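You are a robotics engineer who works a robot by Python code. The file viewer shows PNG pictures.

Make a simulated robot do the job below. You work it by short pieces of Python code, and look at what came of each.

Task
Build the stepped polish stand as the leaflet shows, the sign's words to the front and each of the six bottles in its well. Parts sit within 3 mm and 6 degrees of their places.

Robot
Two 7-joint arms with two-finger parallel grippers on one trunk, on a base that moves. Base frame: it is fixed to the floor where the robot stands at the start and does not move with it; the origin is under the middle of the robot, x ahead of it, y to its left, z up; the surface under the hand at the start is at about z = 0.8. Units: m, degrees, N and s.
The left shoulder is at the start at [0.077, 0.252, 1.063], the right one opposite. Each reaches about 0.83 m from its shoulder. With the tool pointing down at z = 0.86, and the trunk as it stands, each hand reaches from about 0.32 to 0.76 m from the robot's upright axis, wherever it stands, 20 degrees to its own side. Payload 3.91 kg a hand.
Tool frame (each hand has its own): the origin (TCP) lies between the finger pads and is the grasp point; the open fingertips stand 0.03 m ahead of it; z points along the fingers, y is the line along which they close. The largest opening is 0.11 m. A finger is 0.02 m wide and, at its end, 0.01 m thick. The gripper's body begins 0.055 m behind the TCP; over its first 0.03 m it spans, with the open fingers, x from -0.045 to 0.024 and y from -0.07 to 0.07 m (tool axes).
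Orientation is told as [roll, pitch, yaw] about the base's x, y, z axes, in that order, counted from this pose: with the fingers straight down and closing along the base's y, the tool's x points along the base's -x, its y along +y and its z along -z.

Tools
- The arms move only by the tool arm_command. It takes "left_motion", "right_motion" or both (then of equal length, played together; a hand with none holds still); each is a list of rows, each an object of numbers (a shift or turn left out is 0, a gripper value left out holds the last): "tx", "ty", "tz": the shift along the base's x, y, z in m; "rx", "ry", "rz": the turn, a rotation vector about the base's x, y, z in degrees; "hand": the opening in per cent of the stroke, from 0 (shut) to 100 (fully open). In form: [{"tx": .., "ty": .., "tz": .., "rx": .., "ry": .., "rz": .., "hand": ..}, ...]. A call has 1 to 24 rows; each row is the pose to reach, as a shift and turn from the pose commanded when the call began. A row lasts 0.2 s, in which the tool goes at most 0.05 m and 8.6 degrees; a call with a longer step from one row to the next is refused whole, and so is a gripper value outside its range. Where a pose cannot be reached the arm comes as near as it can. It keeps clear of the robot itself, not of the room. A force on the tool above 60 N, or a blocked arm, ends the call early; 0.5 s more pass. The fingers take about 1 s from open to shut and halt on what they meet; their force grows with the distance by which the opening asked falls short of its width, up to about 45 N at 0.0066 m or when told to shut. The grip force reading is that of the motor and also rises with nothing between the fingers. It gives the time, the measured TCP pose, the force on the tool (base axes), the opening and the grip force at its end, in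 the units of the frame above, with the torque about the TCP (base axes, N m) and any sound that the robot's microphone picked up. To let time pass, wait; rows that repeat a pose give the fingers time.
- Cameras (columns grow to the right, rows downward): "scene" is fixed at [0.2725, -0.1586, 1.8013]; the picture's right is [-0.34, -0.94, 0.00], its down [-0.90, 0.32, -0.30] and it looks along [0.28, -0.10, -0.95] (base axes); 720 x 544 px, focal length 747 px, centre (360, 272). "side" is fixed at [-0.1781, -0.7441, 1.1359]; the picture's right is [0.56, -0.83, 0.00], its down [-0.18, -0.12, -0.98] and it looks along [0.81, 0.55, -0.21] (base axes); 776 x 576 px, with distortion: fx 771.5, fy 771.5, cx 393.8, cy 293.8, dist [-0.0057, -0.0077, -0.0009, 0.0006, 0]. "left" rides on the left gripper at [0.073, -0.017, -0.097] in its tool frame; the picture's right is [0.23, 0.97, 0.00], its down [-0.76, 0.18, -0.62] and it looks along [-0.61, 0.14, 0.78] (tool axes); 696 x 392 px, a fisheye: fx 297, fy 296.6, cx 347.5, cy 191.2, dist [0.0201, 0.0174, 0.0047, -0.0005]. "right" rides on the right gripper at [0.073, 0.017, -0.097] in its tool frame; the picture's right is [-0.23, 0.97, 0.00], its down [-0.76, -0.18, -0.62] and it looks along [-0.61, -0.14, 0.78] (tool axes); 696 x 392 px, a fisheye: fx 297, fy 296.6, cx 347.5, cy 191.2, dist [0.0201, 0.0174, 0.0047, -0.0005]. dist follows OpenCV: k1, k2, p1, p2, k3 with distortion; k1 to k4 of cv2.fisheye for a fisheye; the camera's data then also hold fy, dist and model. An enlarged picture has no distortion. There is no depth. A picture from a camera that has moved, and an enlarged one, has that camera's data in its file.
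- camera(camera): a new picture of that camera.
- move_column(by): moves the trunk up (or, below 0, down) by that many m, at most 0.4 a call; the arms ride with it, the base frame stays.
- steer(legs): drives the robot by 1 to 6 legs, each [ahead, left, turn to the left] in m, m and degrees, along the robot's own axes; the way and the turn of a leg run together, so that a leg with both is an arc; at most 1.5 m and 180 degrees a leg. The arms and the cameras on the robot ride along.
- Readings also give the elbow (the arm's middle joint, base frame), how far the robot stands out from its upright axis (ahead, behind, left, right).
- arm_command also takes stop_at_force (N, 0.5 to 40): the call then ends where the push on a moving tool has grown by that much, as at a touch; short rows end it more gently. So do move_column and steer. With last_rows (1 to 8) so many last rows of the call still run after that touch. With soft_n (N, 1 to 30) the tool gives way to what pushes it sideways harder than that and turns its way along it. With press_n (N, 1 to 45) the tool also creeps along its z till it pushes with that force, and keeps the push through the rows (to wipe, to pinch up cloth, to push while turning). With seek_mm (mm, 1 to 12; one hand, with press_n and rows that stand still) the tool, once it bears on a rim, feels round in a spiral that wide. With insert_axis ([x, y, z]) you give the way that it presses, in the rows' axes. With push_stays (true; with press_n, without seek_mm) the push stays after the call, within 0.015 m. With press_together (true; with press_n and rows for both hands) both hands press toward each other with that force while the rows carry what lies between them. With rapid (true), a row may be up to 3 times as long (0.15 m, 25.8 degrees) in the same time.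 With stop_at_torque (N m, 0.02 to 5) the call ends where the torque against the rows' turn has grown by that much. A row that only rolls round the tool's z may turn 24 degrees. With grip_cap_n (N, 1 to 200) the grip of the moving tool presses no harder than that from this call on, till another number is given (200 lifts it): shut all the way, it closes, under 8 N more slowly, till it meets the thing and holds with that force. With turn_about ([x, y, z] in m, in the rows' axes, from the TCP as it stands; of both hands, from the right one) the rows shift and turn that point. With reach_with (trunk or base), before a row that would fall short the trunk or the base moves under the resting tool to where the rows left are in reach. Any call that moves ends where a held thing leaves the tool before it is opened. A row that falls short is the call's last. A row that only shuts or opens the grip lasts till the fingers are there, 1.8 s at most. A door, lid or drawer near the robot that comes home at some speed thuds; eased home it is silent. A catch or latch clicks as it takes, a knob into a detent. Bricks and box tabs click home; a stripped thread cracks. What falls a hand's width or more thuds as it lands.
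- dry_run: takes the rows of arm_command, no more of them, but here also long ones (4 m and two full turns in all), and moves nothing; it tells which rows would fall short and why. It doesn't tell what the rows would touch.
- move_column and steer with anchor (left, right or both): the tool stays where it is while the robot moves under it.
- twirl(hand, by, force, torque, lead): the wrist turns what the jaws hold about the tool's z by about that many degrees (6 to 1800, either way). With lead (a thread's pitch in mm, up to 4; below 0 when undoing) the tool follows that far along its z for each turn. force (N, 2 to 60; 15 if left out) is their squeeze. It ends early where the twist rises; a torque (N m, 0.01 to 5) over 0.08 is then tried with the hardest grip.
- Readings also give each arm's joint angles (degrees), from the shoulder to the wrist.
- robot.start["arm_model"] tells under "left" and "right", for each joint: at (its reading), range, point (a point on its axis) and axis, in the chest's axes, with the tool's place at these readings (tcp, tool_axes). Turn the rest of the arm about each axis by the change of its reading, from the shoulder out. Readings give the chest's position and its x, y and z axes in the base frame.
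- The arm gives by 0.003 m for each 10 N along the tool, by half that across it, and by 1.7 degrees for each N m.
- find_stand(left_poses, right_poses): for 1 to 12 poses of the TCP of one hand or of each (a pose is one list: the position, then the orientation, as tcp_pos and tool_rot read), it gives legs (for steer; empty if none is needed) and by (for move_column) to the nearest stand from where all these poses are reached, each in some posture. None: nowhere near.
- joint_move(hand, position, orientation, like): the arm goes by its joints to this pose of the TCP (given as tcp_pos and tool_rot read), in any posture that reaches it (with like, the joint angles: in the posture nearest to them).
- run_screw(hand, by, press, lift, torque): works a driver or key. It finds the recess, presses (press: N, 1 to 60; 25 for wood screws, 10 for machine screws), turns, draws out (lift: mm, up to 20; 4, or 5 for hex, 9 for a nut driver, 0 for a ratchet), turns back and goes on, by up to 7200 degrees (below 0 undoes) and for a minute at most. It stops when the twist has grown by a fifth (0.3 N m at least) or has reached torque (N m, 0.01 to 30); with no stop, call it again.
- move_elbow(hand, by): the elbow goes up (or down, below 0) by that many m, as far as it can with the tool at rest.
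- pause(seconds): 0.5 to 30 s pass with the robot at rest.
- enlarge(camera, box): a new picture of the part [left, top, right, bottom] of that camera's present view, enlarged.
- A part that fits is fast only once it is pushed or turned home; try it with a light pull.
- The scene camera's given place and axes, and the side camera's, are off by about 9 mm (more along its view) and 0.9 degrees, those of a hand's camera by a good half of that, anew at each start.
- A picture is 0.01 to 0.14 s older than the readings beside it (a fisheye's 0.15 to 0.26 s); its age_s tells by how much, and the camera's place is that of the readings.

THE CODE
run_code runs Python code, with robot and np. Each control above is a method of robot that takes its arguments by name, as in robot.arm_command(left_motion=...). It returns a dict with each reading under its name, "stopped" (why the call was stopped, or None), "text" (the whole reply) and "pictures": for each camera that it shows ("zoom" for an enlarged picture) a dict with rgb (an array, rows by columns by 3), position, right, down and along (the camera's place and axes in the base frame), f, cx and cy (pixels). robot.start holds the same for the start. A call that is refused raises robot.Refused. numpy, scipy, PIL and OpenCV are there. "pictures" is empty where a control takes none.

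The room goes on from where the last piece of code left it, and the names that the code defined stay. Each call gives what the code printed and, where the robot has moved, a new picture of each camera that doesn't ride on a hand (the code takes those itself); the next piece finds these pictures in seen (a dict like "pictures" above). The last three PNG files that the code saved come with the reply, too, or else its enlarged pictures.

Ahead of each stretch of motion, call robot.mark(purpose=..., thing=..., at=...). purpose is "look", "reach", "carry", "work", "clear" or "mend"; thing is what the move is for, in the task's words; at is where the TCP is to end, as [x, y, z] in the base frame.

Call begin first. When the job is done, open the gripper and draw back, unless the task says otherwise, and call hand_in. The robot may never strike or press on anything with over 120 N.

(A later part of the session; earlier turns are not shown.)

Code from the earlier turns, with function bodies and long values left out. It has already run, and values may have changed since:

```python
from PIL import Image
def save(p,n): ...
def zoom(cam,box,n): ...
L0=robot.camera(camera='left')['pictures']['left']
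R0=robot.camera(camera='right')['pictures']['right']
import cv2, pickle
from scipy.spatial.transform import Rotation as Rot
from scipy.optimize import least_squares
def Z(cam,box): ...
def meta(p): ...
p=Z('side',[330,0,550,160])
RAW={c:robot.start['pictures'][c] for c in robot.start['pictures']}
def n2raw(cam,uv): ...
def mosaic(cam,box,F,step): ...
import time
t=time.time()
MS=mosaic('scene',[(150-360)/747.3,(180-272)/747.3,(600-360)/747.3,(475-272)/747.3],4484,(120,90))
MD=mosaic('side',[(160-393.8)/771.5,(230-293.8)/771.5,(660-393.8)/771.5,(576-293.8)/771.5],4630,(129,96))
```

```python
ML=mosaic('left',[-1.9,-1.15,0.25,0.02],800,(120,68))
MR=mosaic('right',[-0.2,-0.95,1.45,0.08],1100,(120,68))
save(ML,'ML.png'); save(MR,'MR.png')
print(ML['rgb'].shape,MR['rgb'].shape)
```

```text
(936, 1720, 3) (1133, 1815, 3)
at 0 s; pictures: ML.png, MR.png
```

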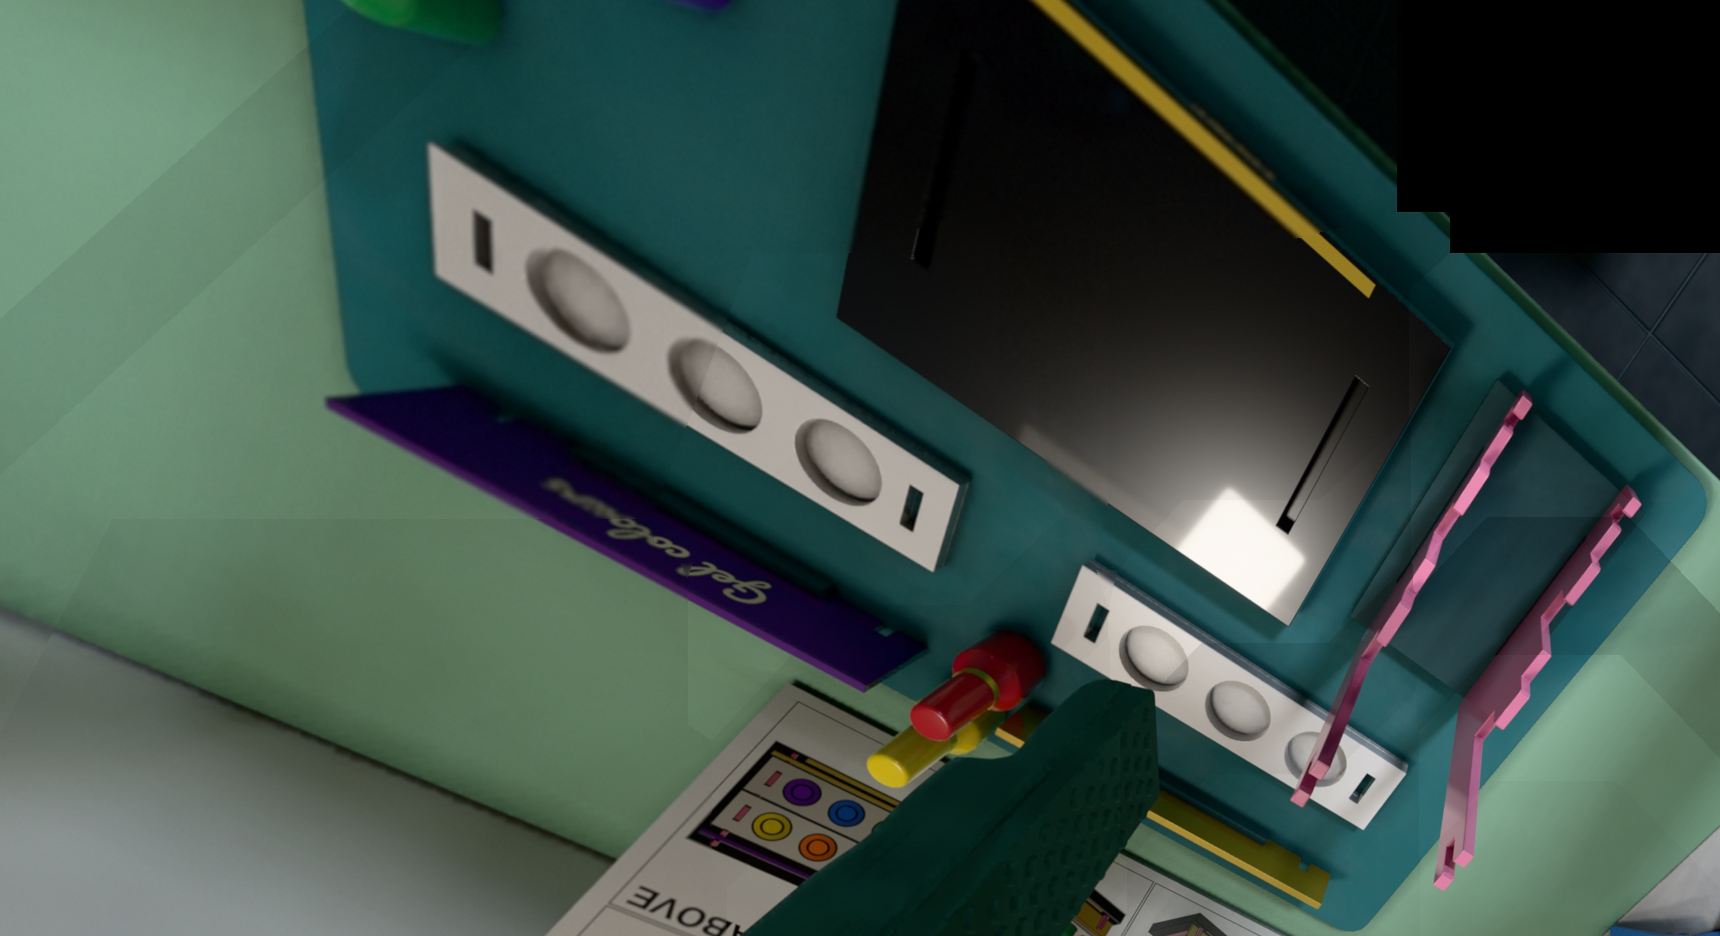

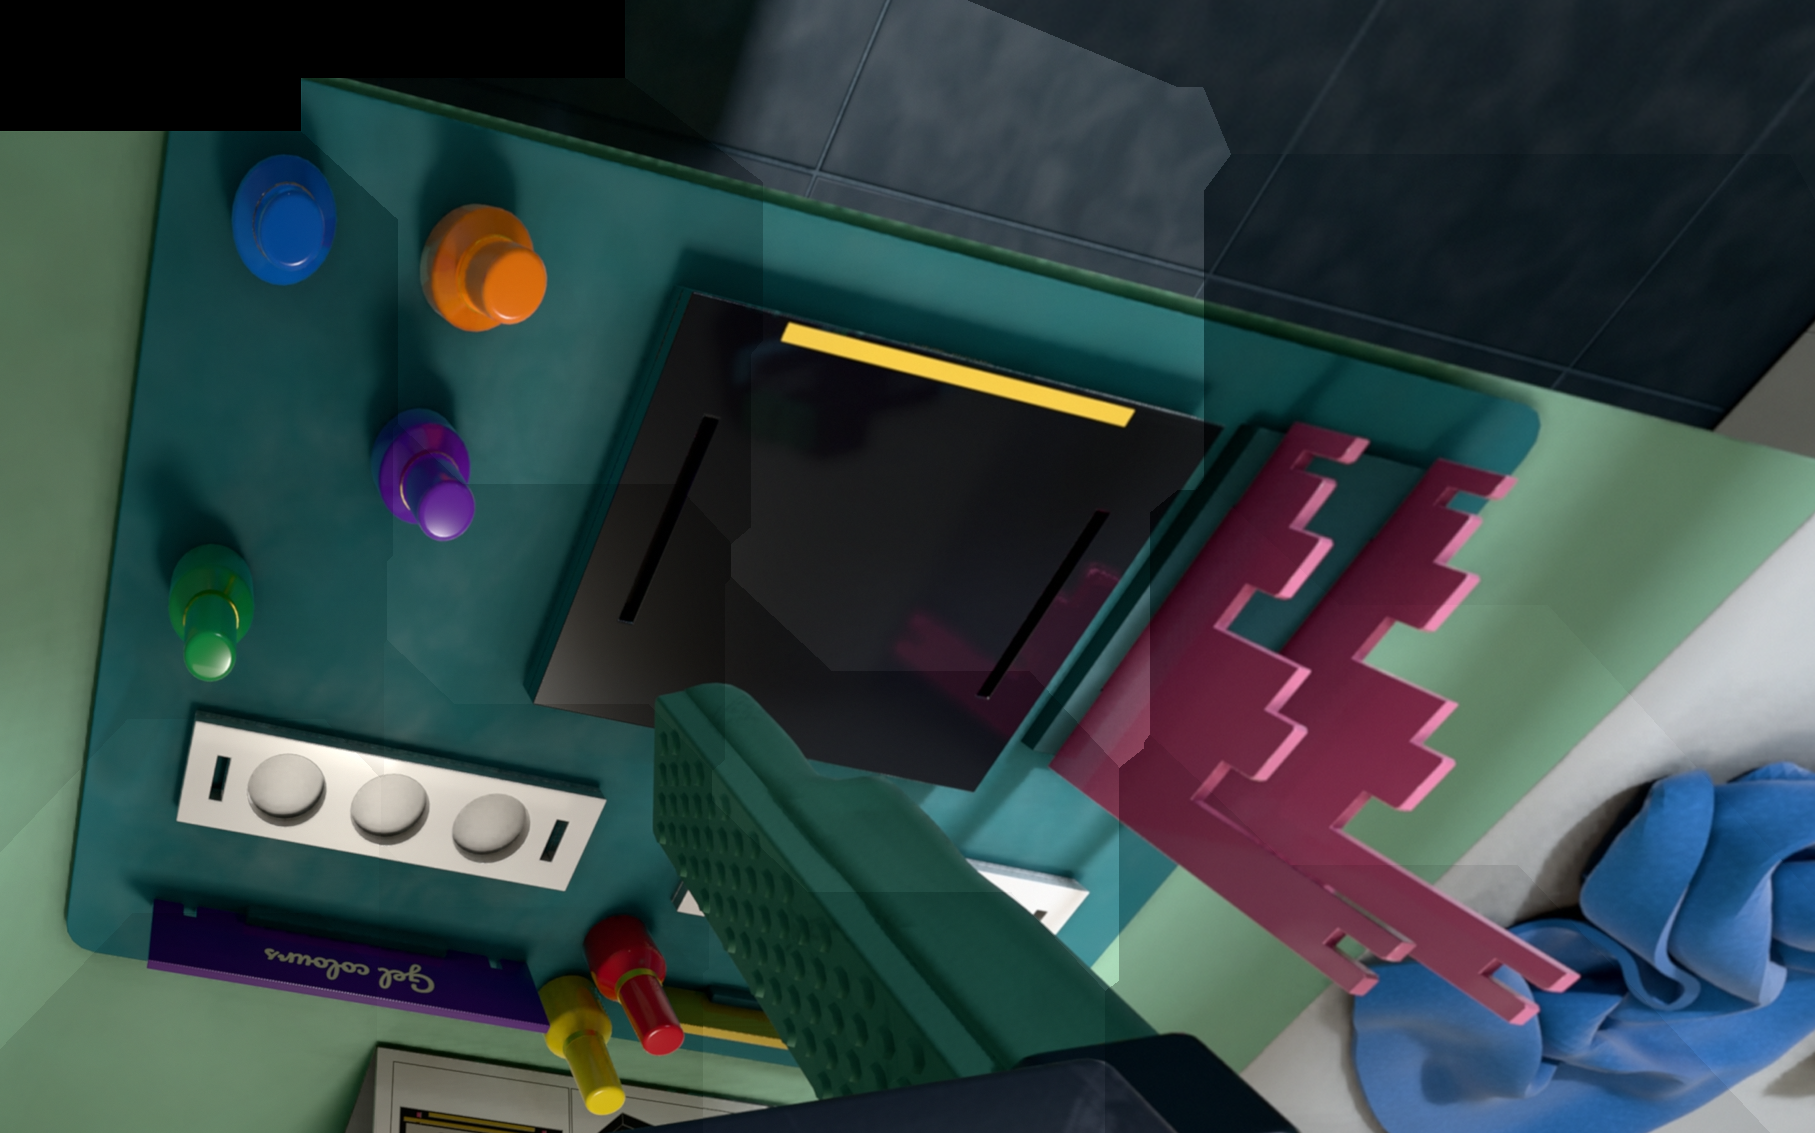

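```python
for b in ([30,0,150,68],[130,0,250,68],[200,0,320,68],[280,0,400,68],[30,60,150,128]):
    p=Z('left',b); print(b,p['rgb'].shape,meta(p))
    if b[0]==200: save(p,'a.png')
    if b[0]==130: save(p,'b.png')
```

```text
[30, 0, 150, 68] (696, 696, 3) {'position': array([ 0.3867, -0.0766,  1.2341]), 'right': array([-0.2274,  0.9738,  0.    ]), 'down': array([0.7611, 0.1776, 0.6238]), 'along': array([ 0.6075,  0.1418, -0.7816]), 'f': 426.7, 'cx': 914.9, 'cy': 914.9, 'age_s': 0.21}
[130, 0, 250, 68] (696, 696, 3) {'position': array([ 0.3867, -0.0766,  1.2341]), 'right': array([-0.2274,  0.9738,  0.    ]), 'down': array([0.7611, 0.1776, 0.6238]), 'along': array([ 0.6075,  0.1418, -0.7816]), 'f': 1031.7, 'cx': 1066.9, 'cy': 1052.1, 'age_s': 0.21}
[200, 0, 320, 68] (696, 696, 3) {'position': array([ 0.3867, -0.0766,  1.2341]), 'right': array([-0.2274,  0.9738,  0.    ]), 'down': array([0.7611, 0.1776, 0.6238]), 'along': array([ 0.6075,  0.1418, -0.7816]), 'f': 1322.5, 'cx': 825.9, 'cy': 1175.0, 'age_s': 0.21}
[280, 0, 400, 68] (696, 696, 3) {'position': array([ 0.3867, -0.0766,  1.2341]), 'right': array([-0.2274,  0.9738,  0.    ]), 'down': array([0.7611, 0.1776, 0.6238]), 'along': array([ 0.6075,  0.1418, -0.7816]), 'f': 1476.6, 'cx': 392.4, 'cy': 1228.9, 'age_s': 0.21}
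[30, 60, 150, 128] (696, 696, 3) {'position': array([ 0.3867, -0.0766,  1.2341]), 'right': array([-0.2274,  0.9738,  0.    ]), 'down': array([0.7611, 0.1776, 0.6238]), 'along': array([ 0.6075,  0.1418, -0.7816]), 'f': 688.7, 'cx': 1235.6, 'cy': 690.0, 'age_s': 0.21}
at 0 s; pictures: b.png, a.png
```

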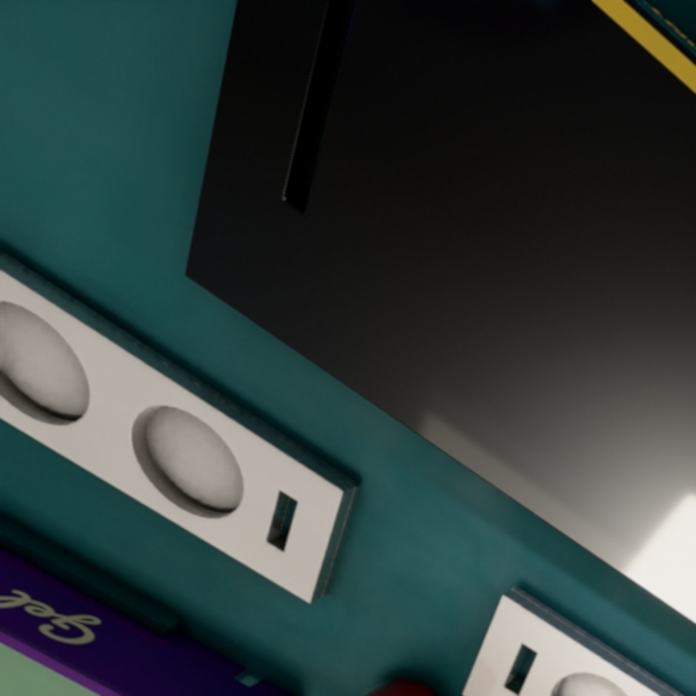

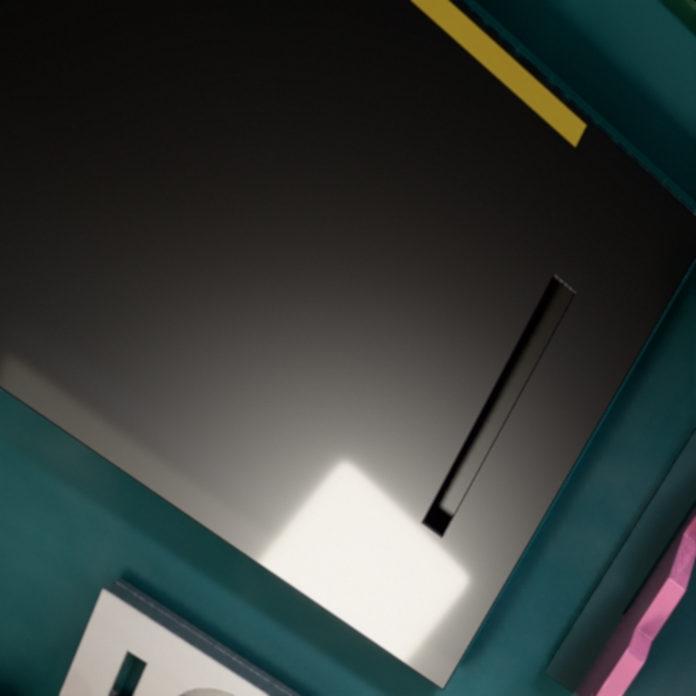

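```python
R0m=np.diag([-1.,1,-1])
def toolR(rot): return Rot.from_euler('xyz',rot,degrees=True).as_matrix()@R0m
CAM={c:np.zeros(6) for c in ('scene','side','left','right')}   # corrections in the camera's own axes: shift (m), turn (rad)
def campose(p,C=None):
    c=(C or CAM)[p['cam']]
    R=np.c_[p['right'],p['down'],p['along']]; U,_,Vt=np.linalg.svd(R); R=U@Vt
    return p['position']+R@c[:3], R@Rot.from_rotvec(c[3:]).as_matrix()
def proj(p,X,C=None):
    o,R=campose(p,C); q=(np.atleast_2d(X)-o)@R
    return np.c_[q[:,0]/q[:,2]*p['f']+p['cx'],q[:,1]/q[:,2]*p['f']+p['cy']]
def ray(p,xy,C=None):
    o,R=campose(p,C); d=R@np.array([(xy[0]-p['cx'])/p['f'],(xy[1]-p['cy'])/p['f'],1]); return o,d/np.linalg.norm(d)
def tri(obs,C=None):
    A=np.zeros((3,3)); b=np.zeros(3)
    for p,xy in obs:
        o,d=ray(p,xy,C); M=np.eye(3)-np.outer(d,d); A+=M; b+=M@o
    return np.linalg.solve(A,b)
def onplane(p,xy,P0,n=(0,0,1)):
    o,d=ray(p,xy); n=np.array(n,float); return o+d*((np.array(P0)-o)@n)/(d@n)
S=lambda x,y:(MS,np.array([x,y])*2700/2380); D=lambda x,y:(MD,np.array([x,y])*3000/2307)
Lf=lambda x,y:(ML,np.array([x,y],float)); Rt=lambda x,y:(MR,np.array([x,y],float))
OBS={
'bBL':[S(665,714),D(760,667),Lf(1288,625),Rt(975,791)],
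'bBR':[S(1454,769),D(1156,905),Lf(836,317),Rt(534,702)],
'bFR':[S(1428,1339),D(583,1039),Rt(694,293)],
'bFL':[S(603,1279),D(261,759),Lf(1452,347),Rt(1223,427)],
'yBL':[S(749,1261.5),D(333,792),Rt(1126,427),Lf(1370,298)],
'yFL':[S(747,1282),D(314,795),Rt(1135,410),Lf(1376,286)],
'yBR':[S(1285.5,1301),D(545,973),Rt(780,341)],
'yFR':[S(1284.5,1321.5),D(526,977),Rt(788,322)],
'1BL':[S(355,384),D(876,569),Lf(1364,829)],
'1BR':[S(1054,432),D(1205,742),Lf(1052,641),Rt(678,910)],
'1FR':[S(1042,604),D(1055,773),Lf(1084,565)],
'1FL':[S(332,555),D(738,592),Lf(1406,771),Rt(1088,892)],
'2BL':[S(1271,447),D(1329,807),Lf(934,572),Rt(565,890)],
'2BR':[S(1975.5,495.5),D(1840,1075),Lf(435,274),Rt(177,820)],
'2FR':[S(1975.5,669.5),D(1670,1125),Lf(428,143),Rt(196,721)],
'2FL':[S(1260,619.5),D(1173,840),Lf(960,485),Rt(605,800)],
'gBL':[S(1279,198),D(1496,619),Lf(864,691)],
'gFL':[S(1278,212),D(1482,622)],
'gBR':[S(2022,248),D(2046,849),Lf(326,406),Rt(147,968)],
'gFR':[S(2021,263),D(2032,853)],
'rBL':[S(358,164),D(1020,481),Lf(1321,907)],
'rFL':[S(355.5,179),D(1007,483)],
'p1top':[D(640,98),Lf(1300,798),Rt(1368,987)],
'p2top':[D(550,68),Lf(1443,881),Rt(1526,1017)],
'p1topf':[D(596,102),Lf(1318,769),Rt(1405,951)],
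'p2topf':[D(508,72),Lf(1463,858),Rt(1568,983)],
}
names=list(OBS); cams=list(CAM)
SIG={'scene':np.r_[.005,.005,.008,[np.radians(.55)]*3],'side':np.r_[.005,.005,.008,[np.radians(.55)]*3],'left':np.r_[.003,.003,.004,[np.radians(.3)]*3],'right':np.r_[.003,.003,.004,[np.radians(.3)]*3]}
def res(x):
    C={c:x[6*i:6*i+6] for i,c in enumerate(cams)}; X=x[24:].reshape(-1,3); r=[]
    for n,P in zip(names,X):
        for p,xy in OBS[n]: r+=list((proj(p,P,C)[0]-xy)/1.2)
    for c in cams: r+=list(C[c]/SIG[c])
    for grp in (['bBL','bBR','bFR','bFL'],['1BL','1BR','1FR','1FL','2BL','2BR','2FR','2FL']):
        z=np.array([X[names.index(n),2] for n in grp]); r+=list((z-z.mean())/.0002)
    return np.array(r)
x0=np.r_[np.zeros(24),np.concatenate([tri(OBS[n]) for n in names])]
s=least_squares(res,x0,loss='soft_l1',x_scale=.001)
for i,c in enumerate(cams): CAM[c]=s.x[6*i:6*i+6]; print(c,(CAM[c][:3]*1000).round(1),np.degrees(CAM[c][3:]).round(2))
PT=dict(zip(names,s.x[24:].reshape(-1,3)))
np.set_printoptions(suppress=True,precision=4,linewidth=160)
for n in names: print(n,PT[n],[tuple((proj(p,PT[n])[0]-xy).round(1).tolist()) for p,xy in OBS[n]])
```

```text
scene [ 4.5 -2.2  7.7] [0.08 0.61 0.45]
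side [-1.6 -1.3  0.2] [-0.08  0.35 -0.12]
left [ 3.8 -2.6  7.6] [0.04 0.2  0.02]
right [-1.2  4.2 -4.7] [-0.26 -0.04 -0.2 ]
bBL [ 0.5426 -0.1516  0.828 ] [(0.2, 0.4), (0.1, 0.1), (0.9, 0.1), (-0.2, 1.0)]
bBR [ 0.4609 -0.333   0.828 ] [(0.3, 0.2), (-0.3, 0.1), (0.5, 0.0), (-0.4, 1.5)]
bFR [ 0.3328 -0.2748  0.8281] [(-0.4, -0.6), (0.1, 0.5), (-0.1, -0.8)]
bFL [ 0.4146 -0.0935  0.8279] [(0.4, 0.1), (0.4, -0.7), (-0.5, 0.2), (1.3, -0.4)]
yBL [ 0.4064 -0.1275  0.8286] [(-1.2, 0.3), (0.7, -0.3), (-0.6, -1.1), (-0.4, -0.2)]
yFL [ 0.4019 -0.1256  0.8287] [(-0.7, 0.3), (0.8, 0.1), (0.3, 0.2), (-0.2, -1.0)]
yBR [ 0.3529 -0.246   0.8286] [(0.2, -0.6), (0.4, 0.2), (1.6, -1.1)]
yFR [ 0.3484 -0.2442  0.8288] [(1.2, -0.9), (-1.4, 0.3), (0.7, 1.0)]
1BL [ 0.6576 -0.1036  0.8189] [(0.0, -1.2), (-1.0, 0.5), (-0.5, -0.7)]
1BR [ 0.5821 -0.2703  0.8189] [(0.6, 0.2), (-0.5, -0.2), (0.2, 0.6), (-0.1, 1.0)]
1FR [ 0.5397 -0.2513  0.8189] [(-0.4, -0.4), (-0.3, 0.4), (-1.1, -0.2)]
1FL [ 0.6147 -0.0845  0.8189] [(0.4, 0.1), (-0.0, 1.2), (-0.3, 1.1), (1.6, 0.8)]
2BL [ 0.559  -0.3216  0.8188] [(-0.3, -0.0), (-0.0, -0.4), (-0.5, -1.3), (-0.0, 0.7)]
2BR [ 0.4835 -0.4885  0.8188] [(0.2, 0.6), (0.5, -1.5), (1.4, -1.0), (-0.3, 0.3)]
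2FR [ 0.441  -0.4695  0.8189] [(0.1, -0.1), (-0.2, 0.0), (0.2, -0.1), (-0.7, 0.3)]
2FL [ 0.5165 -0.3023  0.819 ] [(-0.4, -0.1), (0.2, 1.4), (-0.8, -0.1), (1.7, 0.3)]
gBL [ 0.609  -0.3413  0.8586] [(0.7, -0.3), (-0.6, 0.2), (0.2, 0.6)]
gFL [ 0.6054 -0.3394  0.8585] [(-0.4, 0.6), (0.6, -0.2)]
gBR [ 0.5313 -0.5133  0.8587] [(0.1, 0.3), (-0.2, 0.1), (-0.2, 1.3), (-0.4, 0.0)]
gFR [ 0.5278 -0.5115  0.8586] [(0.1, -0.1), (-0.1, 0.0)]
rBL [ 0.7072 -0.1232  0.8389] [(-0.3, -0.0), (-0.2, 0.2), (-3.3, 0.0)]
rFL [ 0.7033 -0.1213  0.8389] [(-0.4, 0.7), (0.9, -0.2)]
p1top [ 0.5424 -0.1135  0.982 ] [(0.3, -0.9), (1.5, -0.3), (-0.7, -0.6)]
p2top [ 0.5665 -0.0594  0.9821] [(1.5, 0.2), (-0.1, 0.3), (1.0, -1.4)]
p1topf [ 0.5298 -0.1086  0.9821] [(-0.9, -0.7), (0.4, 0.1), (-2.5, 0.1)]
p2topf [ 0.5545 -0.0539  0.9821] [(-0.6, -0.6), (0.3, 0.4), (-1.3, -0.3)]
at 0 s; pictures: none, as the robot has not moved
```

```python
def ZZ(cam,box):
    p=dict(Z(cam,box)); p['cam']=cam; return p
def gam(a,g=.6): return (255*(np.asarray(a)/255.)**g).astype(np.uint8)
def sheet(ps,n,g=.6,cols=2):
    h=max(p['rgb'].shape[0] for p in ps); w=max(p['rgb'].shape[1] for p in ps)
    h=int(np.ceil(h/100)*100); w=int(np.ceil(w/100)*100)
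    out=np.zeros((h*((len(ps)+cols-1)//cols),w*min(cols,len(ps)),3),np.uint8)
    for i,p in enumerate(ps):
        a=gam(p['rgb'],g); out[(i//cols)*h:(i//cols)*h+a.shape[0],(i%cols)*w:(i%cols)*w+a.shape[1]]=a
    Image.fromarray(out).save(n); print('tile',w,h)
F1=ZZ('side',[310,70,439,166]); F2=ZZ('side',[440,70,569,166]); F3=ZZ('side',[155,80,284,176])
sheet([F1,F2,F3],'a.png',cols=3)
G1=ZZ('left',[150,90,266,170]); G2=ZZ('left',[400,140,516,220]); G3=ZZ('right',[180,130,296,210]); G4=ZZ('right',[420,80,536,160])
sheet([G1,G2,G3,G4],'b.png',g=.5)
```

```text
tile 800 600
tile 700 700
at 0 s; pictures: b.png
```

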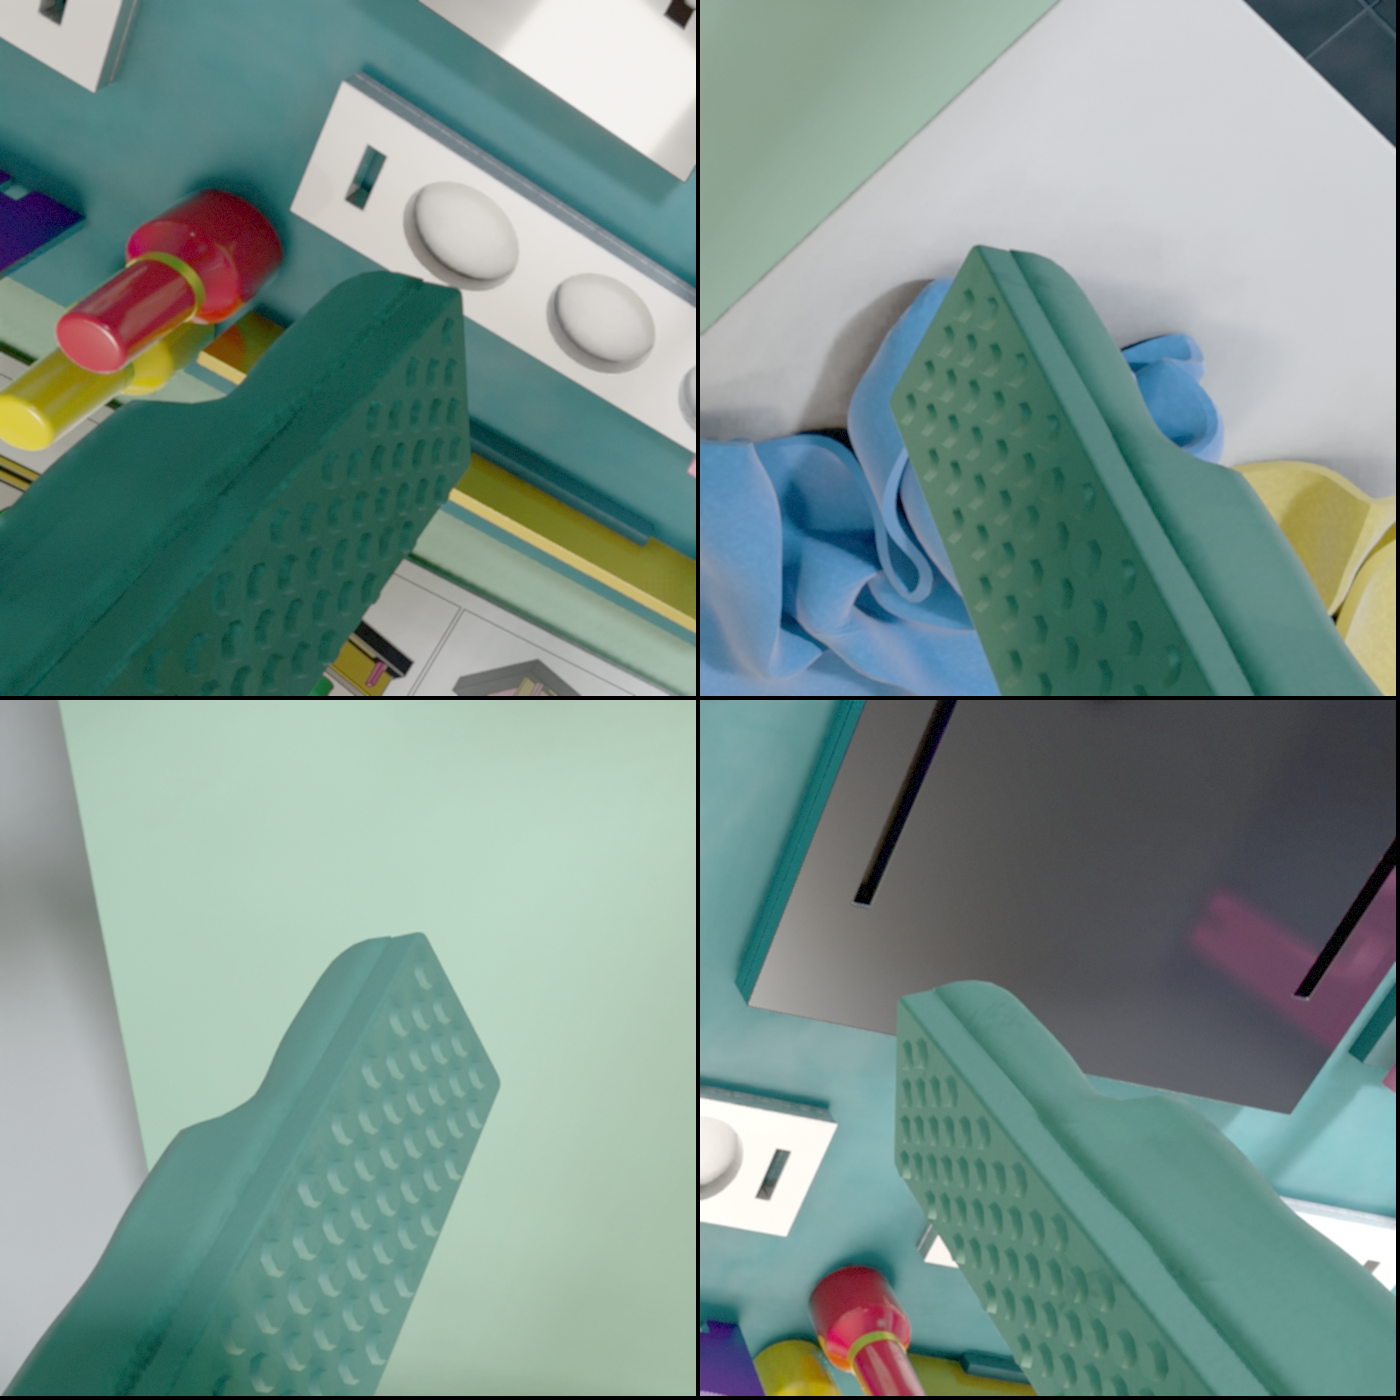

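View /workdir/runs/start0/a.png

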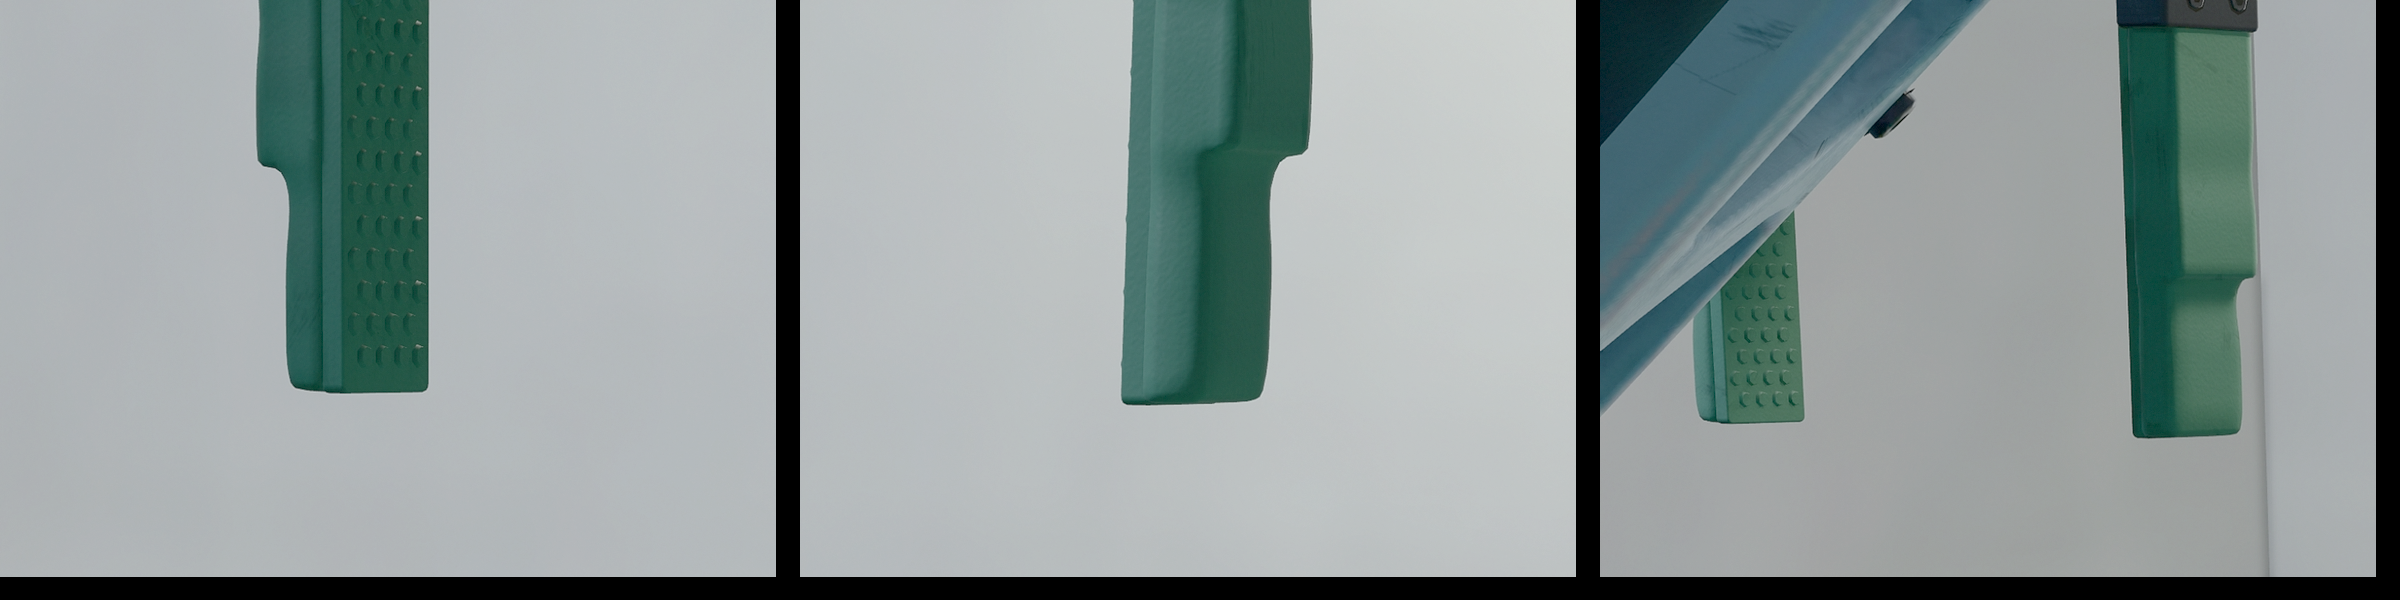

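```python
st=robot.start
def rawpose(p):
    R=np.c_[p['right'],p['down'],p['along']]; U,_,Vt=np.linalg.svd(R); return np.array(p['position']),U@Vt
for h in('left','right'):
    o,R=rawpose(RAW[h]); Rt_=toolR(st[h+'_tool_rot']); print(h,st[h+'_tcp_pos'],st[h+'_tool_rot'],Rt_.T@(o-st[h+'_tcp_pos'])); print(Rt_.T@R)
oL,RL=rawpose(RAW['left']); oR,RR=rawpose(RAW['right'])
A=toolR(st['left_tool_rot']).T@RL; B=toolR(st['right_tool_rot']).T@RR
My=np.diag([1.,-1,1]); Mx=np.diag([-1.,1,1])
U,_,Vt=np.linalg.svd(A+My@B@Mx); A=U@Vt
MNT={'left':(np.array([.073,-.017,-.097]),A),'right':(np.array([.073,.017,-.097]),My@A@Mx)}
def toolfrom(p,h):
    o,R=rawpose(p); t,Rm=MNT[h]; Rt_=R@Rm.T; return o-Rt_@t,Rt_
def rotof(R): return Rot.from_matrix(R@R0m.T).as_euler('xyz',degrees=True)
T0={h:toolfrom(RAW[h],h) for h in MNT}
for h in T0: print(T0[h][0],rotof(T0[h][1]))
FO=[('right',F1,1,1,(343,393.5)),('right',F1,-1,1,(428.5,391)),('right',F2,1,-1,(321,404.5)),
('left',F3,1,1,(129,423.5)),('left',F3,-1,1,(204.5,421)),('left',F3,1,-1,(533,438)),
('left',G1,1,-1,(461,289)),('left',G1,-1,-1,(470,464)),('left',G2,1,1,(275,243)),('left',G2,-1,1,(190,405)),
('right',G3,1,-1,(425,231)),('right',G3,-1,-1,(501,382)),('right',G4,1,1,(199,296)),('right',G4,-1,1,(195,469))]
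def res2(x,show=False):
    r=list(res(x[:-3])); C={c:x[6*i:6*i+6] for i,c in enumerate(cams)}; a,d,zt=x[-3:]
    for h,p,sx,sy,xy in FO:
        P=T0[h][0]+T0[h][1]@np.array([sx*a,sy*(.055+d),zt]); e=proj(p,P,C)[0]-xy; r+=list(e/2)
        if show: print(h,p['cam'],sx,sy,e.round(1))
    r+=[(a-.01)/.001,(d-.0003)/.0005,(zt-.03)/.003]
    return np.array(r)
s2=least_squares(res2,np.r_[s.x,.01,0,.03],loss='soft_l1',x_scale=.001)
res2(s2.x,True); print(s2.x[-3:])
for i,c in enumerate(cams): CAM[c]=s2.x[6*i:6*i+6]; print(c,(CAM[c][:3]*1000).round(1),np.degrees(CAM[c][3:]).round(2))
PT=dict(zip(names,s2.x[24:-3].reshape(-1,3)))
cov=np.linalg.inv(s2.jac.T@s2.jac); print(np.sqrt(np.diag(cov))[24:30])
for n in names: print(n,PT[n],max(np.abs(proj(p,PT[n])[0]-xy).max() for p,xy in OBS[n]).round(1))
```

```text
left [0.4602, -0.0585, 1.1369] [0.0, 0.0, 0.1] [ 0.0735 -0.018  -0.0972]
[[ 0.2256 -0.7614 -0.6077]
 [ 0.9742  0.1763  0.1408]
 [-0.     -0.6238  0.7816]]
right [0.3371, -0.4322, 1.1605] [0.0, 0.0, 0.0] [ 0.072   0.0169 -0.0958]
[[-0.2284 -0.7612 -0.607 ]
 [ 0.9736 -0.1783 -0.1428]
 [ 0.0005 -0.6235  0.7818]]
[ 0.4597 -0.0596  1.1371] [-0.0107 -0.0131  0.0183]
[ 0.3381 -0.4324  1.1593] [-0.0108  0.0131 -0.0817]
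right side 1 1 [0.8 1. ]
right side -1 1 [0.6 2. ]
right side 1 -1 [-0.1 -0.5]
left side 1 1 [-0.8 -0.7]
left side -1 1 [ 0.1 -0.7]
left side 1 -1 [-0.  -2.8]
left left 1 -1 [ 0.3 -0.1]
left left -1 -1 [-0.5  1.5]
left left 1 1 [1.1 0.4]
left left -1 1 [-0.8 -2.2]
right right 1 -1 [-1.  -1.3]
right right -1 -1 [1.2 0.5]
right right 1 1 [0.1 2.7]
right right -1 1 [ 0.2 -2.1]
[0.0098 0.0012 0.0307]
scene [ 5.2 -3.3  4.1] [0.03 0.52 0.19]
side [ 3.1 -1.1 -2.6] [-0.06  0.04 -0.13]
left [ 4.5 -2.3  6.2] [ 0.05  0.39 -0.19]
right [-2.3  4.7 -5.8] [-0.35  0.1  -0.37]
[0.0007 0.0004 0.0024 0.0007 0.0004 0.0024]
bBL [ 0.5427 -0.1505  0.8277] 1.0
bBR [ 0.4616 -0.333   0.8276] 1.6
bFR [ 0.3326 -0.2753  0.8277] 0.7
bFL [ 0.4139 -0.0928  0.8275] 1.6
yBL [ 0.4058 -0.127   0.8283] 1.3
yFL [ 0.4013 -0.1251  0.8285] 1.0
yBR [ 0.3527 -0.2462  0.8282] 1.3
yFR [ 0.3482 -0.2445  0.8285] 1.8
1BL [ 0.6579 -0.1018  0.8185] 1.1
1BR [ 0.5829 -0.2695  0.8184] 0.7
1FR [ 0.5402 -0.2506  0.8185] 1.1
1FL [ 0.6148 -0.0827  0.8185] 1.9
2BL [ 0.5599 -0.3212  0.8184] 1.3
2BR [ 0.485  -0.4891  0.8183] 2.0
2FR [ 0.4422 -0.4702  0.8184] 0.9
2FL [ 0.5172 -0.302   0.8185] 1.6
gBL [ 0.6102 -0.3406  0.8583] 0.7
gFL [ 0.6067 -0.3388  0.8581] 0.7
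gBR [ 0.5331 -0.5138  0.8583] 1.2
gFR [ 0.5296 -0.512   0.8581] 0.0
rBL [ 0.7077 -0.1212  0.8386] 3.3
rFL [ 0.7037 -0.1193  0.8387] 1.0
p1top [ 0.5422 -0.1124  0.9824] 1.3
p2top [ 0.5661 -0.058   0.9825] 1.3
p1topf [ 0.5296 -0.1075  0.9824] 2.7
p2topf [ 0.5541 -0.0525  0.9826] 1.2
at 0 s; pictures: none, as the robot has not moved
```

```python
def Rz(d): return Rot.from_euler('z',d,degrees=True).as_matrix()
def setframe():
    global O,YAW,RS
    O=np.mean([PT[n] for n in('bBL','bBR','bFR','bFL')],0); v=PT['bBL']-PT['bBR']+PT['bFL']-PT['bFR']; YAW=np.degrees(np.arctan2(-v[0],v[1])); RS=Rz(YAW)
setframe(); print(O,YAW)
loc=lambda P:((np.array(P)-O)@RS)*1000
wor=lambda q:O+(np.array(q,float)/1000)@RS.T
for n in names: print(n,loc(PT[n]).round(1))
def zp(o,z): return loc(onplane(o[0],o[1],wor([0,0,z]))).round(1)
print('slots')
for xy in [(727,866),(752,867),(723,1155),(697,1153),(1343,909),(1368,910),(1353,1200),(1327,1198)]: print(zp(S(*xy),0))
print('shelf1 slots')
for xy in [(393,434),(417,435),(407,511),(384,510),(982,474),(1006,475),(1000,554),(976,552),(447,481),(582,481),(628,493),(762,493),(809,506),(943,506)]: print(zp(S(*xy),-9.2))
print('shelf2 slots')
for xy in [(1312,497),(1336,498),(1333,576),(1309,575),(1907,539),(1930,540),(1930,618),(1906,616)]: print(zp(S(*xy),-9.2))
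print('side1', loc(tri([S(462,985),D(424,469)])).round(1), loc(tri([S(442,984),D(415,467)])).round(1),loc(tri([S(472,1299),D(199,762)])).round(1), loc(tri([S(206,967),D(345,423)])).round(1))
print('bottles')
for n,o in dict(red=[S(1123,238),D(1332,496),Rt(663,1036),Lf(931,720)],yellow=[S(1174,97),D(1473,484),Rt(605,1099),Lf(888,768)],green=[S(2049,805),D(1486,863),Rt(210,657)],purple=[S(1767,1038),D(1042,817),Rt(446,512)],orange=[S(1762,1300),D(768,875),Rt(513,286)],blue=[S(2049,1320),D(938,996),Rt(292,229)]).items(): print(n,loc(tri(o)).round(1))
```

```text
[ 0.4377 -0.2129  0.8276] -23.994327504304113
bBL [70.6 99.7  0. ]
bBR [  70.7 -100.    -0. ]
bFR [-70.7 -99.7   0.1]
bFL [-70.6 100.1  -0.1]
yBL [-64.1  65.5   0.7]
yFL [-69.   65.4   0.8]
yBR [-64.1 -65.    0.6]
yFR [-68.9 -65.2   0.8]
1BL [155.9 191.   -9.1]
1BR [155.7   7.4  -9.2]
1FR [109.    7.3  -9.2]
1FL [108.8 190.9  -9.1]
2BL [155.7 -49.2  -9.3]
2BR [ 155.5 -233.1   -9.3]
2FR [ 108.7 -233.3   -9.2]
2FL [108.8 -49.   -9.1]
gBL [209.6 -46.5  30.6]
gFL [205.5 -46.3  30.5]
gBR [ 209.5 -236.1   30.6]
gFR [ 205.6 -235.9   30.4]
rBL [209.4 193.6  11. ]
rFL [205.  193.7  11. ]
p1top [ 54.6 134.3 154.7]
p2top [ 54.3 193.8 154.8]
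p1topf [ 41.1 133.7 154.8]
p2topf [ 41.1 193.9 154.9]
slots
[32.9 80.3  0. ]
[33. 74.  0.]
[-38.8  74.1   0. ]
[-38.7  80.5   0. ]
[ 32.9 -73.9   0. ]
[ 33.1 -80.1   0. ]
[-38.8 -80.1   0. ]
[-38.8 -73.7   0. ]
shelf1 slots
[142.7 179.4  -9.2]
[142.9 173.1  -9.2]
[122.1 173.2  -9.2]
[121.9 179.1  -9.2]
[142.9  25.3  -9.2]
[143.   19.1  -9.2]
[121.5  19.   -9.2]
[121.6  25.2  -9.2]
[131.  163.8  -9.2]
[133.5 128.9  -9.2]
[131.1 116.6  -9.2]
[133.6  81.9  -9.2]
[130.9  69.4  -9.2]
[133.4  34.8  -9.2]
shelf2 slots
[142.8 -60.7  -9.2]
[143.  -66.9  -9.2]
[121.8 -67.3  -9.2]
[121.6 -61.1  -9.2]
[ 142.5 -215.3   -9.2]
[ 142.7 -221.3   -9.2]
[ 121.6 -221.4   -9.2]
[ 121.7 -215.2   -9.2]
side1 [-11.9 132.4  60.3] [-12.2 137.2  59.8] [-76.6 132.7  -9.9] [-11.8 192.2  59.7]
bottles
red [184.1  -8.4  57.2]
yellow [222.9 -18.6  57.4]
green [  57.3 -236.    58.5]
purple [  -2.5 -170.9   58.3]
orange [ -62.7 -171.1   58.6]
blue [ -62.8 -236.    58.6]
at 0 s; pictures: none, as the robot has not moved
```

```python
def bp(o,b): return loc(onplane(o[0],o[1],wor([0,b,0]),RS[:,1])).round(1)
def ap(o,a): return loc(onplane(o[0],o[1],wor([a,0,0]),RS[:,0])).round(1)
for xy in [(199,762),(194,660),(219,657),(223,716),(245,712),(244,655),(300,644),(298,590),(369,580),(372,632),(427,623),(423,469),(475,463),(473,410),(541,403),(543,455),(596,448),(588,105),(610,103),(612,168),(633,166),(632,101),(654,99),(665,679)]: print(xy,bp(D(*xy),132.0))
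print('sign')
for xy in [(1477,809),(1511,826),(1512,792),(1526,797),(1947,1040),(1950,1003),(1969,1011),(2017,1077)]: print(ap(D(*xy),205.2))
print('holder',[ap(D(*xy),199) for xy in [(1570,838),(1568,868),(1853,970),(1851,1010)]])
print('rail')
for xy in [(1007,580),(1029,591),(1029,561),(1041,566)]: print(ap(D(*xy),205))
print('base bottom',bp(D(1156,989),-100),bp(D(583,1131),-100),bp(D(1156,945),-100),'shelf',bp(D(1670,1178),-233.2),bp(D(1838,1126),-233.2),bp(D(1670,1161),-233.2))
print('holder',bp(D(228,774),115),bp(D(229,807),115),zp(S(577,791),-10),zp(S(521,1286),-10),zp(S(524,898),-10),zp(S(490,1186),-10))
c=wor([-62.8,-236,0]); n=c-campose(MD)[0]; n[2]=0
for xy in [(848,1400),(1030,1400),(847,1285),(1032,1285),(881,1215),(996,1215),(885,1190),(993,1190),(887,1010),(990,1010),(938,996)]:
    q=loc(onplane(*D(*xy),c,n)); print(np.hypot(q[0]+62.8,q[1]+236).round(1),q[2].round(1))
Image.fromarray(gam(MD['rgb'][60:1060,130:930],.7)).resize((1200,1500),Image.LANCZOS).save('a.png')
p=ZZ('scene',[205,15,285,95]); save(p,'b.png')
```

```text
(199, 762) [-76.8 132.   -9.7]
(194, 660) [-76.7 132.   18.2]
(219, 657) [-70.1 132.   17.9]
(223, 716) [-69.8 132.    1.7]
(245, 712) [-63.9 132.    1.7]
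(244, 655) [-63.4 132.   17.3]
(300, 644) [-48.2 132.   17.8]
(298, 590) [-48.  132.   32.6]
(369, 580) [-28.5 132.   32.2]
(372, 632) [-28.3 132.   17.7]
(427, 623) [-12.7 132.   17.7]
(423, 469) [-12.2 132.   60.5]
(475, 463) [  2.6 132.   60.1]
(473, 410) [  2.5 132.   74.7]
(541, 403) [ 22.1 132.   74.1]
(543, 455) [ 22.2 132.   59.6]
(596, 448) [ 37.8 132.   59.4]
(588, 105) [ 38.3 132.  154.3]
(610, 103) [ 44.7 132.  154.3]
(612, 168) [ 44.8 132.  136.6]
(633, 166) [ 51.  132.  136.5]
(632, 101) [ 51.1 132.  154.3]
(654, 99) [ 57.6 132.  154.3]
(665, 679) [ 56.8 132.  -10.2]
sign
[205.2 -46.6 -20.4]
[205.2 -60.8 -20.5]
[205.2 -60.7 -11.2]
[205.2 -66.4 -10.8]
[ 205.2 -215.1  -20.4]
[ 205.2 -215.4  -11.5]
[ 205.2 -221.1  -11.2]
[ 205.2 -236.   -20.9]
holder [array([199. , -91.7, -12.3]), array([199. , -91.3, -20.4]), array([ 199. , -191.4,  -11. ]), array([ 199. , -191.5,  -20.7])]
rail
[205.  194.4 -21. ]
[205.  180.8 -21.1]
[205.  180.8 -11.3]
[205.  173.5 -11. ]
base bottom [  71.  -100.   -20.6] [ -71.3 -100.   -20.2] [  70.9 -100.    -9.8] shelf [ 109.4 -233.2  -21.1] [ 155.6 -233.2  -21.2] [ 109.2 -233.2  -17.3]
holder [-74.7 115.   -8.1] [-74.9 115.  -17. ] [ 51.5 121.2 -10. ] [-72.7 121.2 -10. ] [ 23.1 131.4 -10. ] [-49.1 131.6 -10. ]
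16.3 -18.0
16.1 -18.7
16.2 4.3
16.4 3.7
10.1 17.6
10.1 17.2
9.4 22.4
9.6 22.0
8.7 56.2
9.2 55.9
0.2 58.6
at 0 s; pictures: a.png, b.png
```

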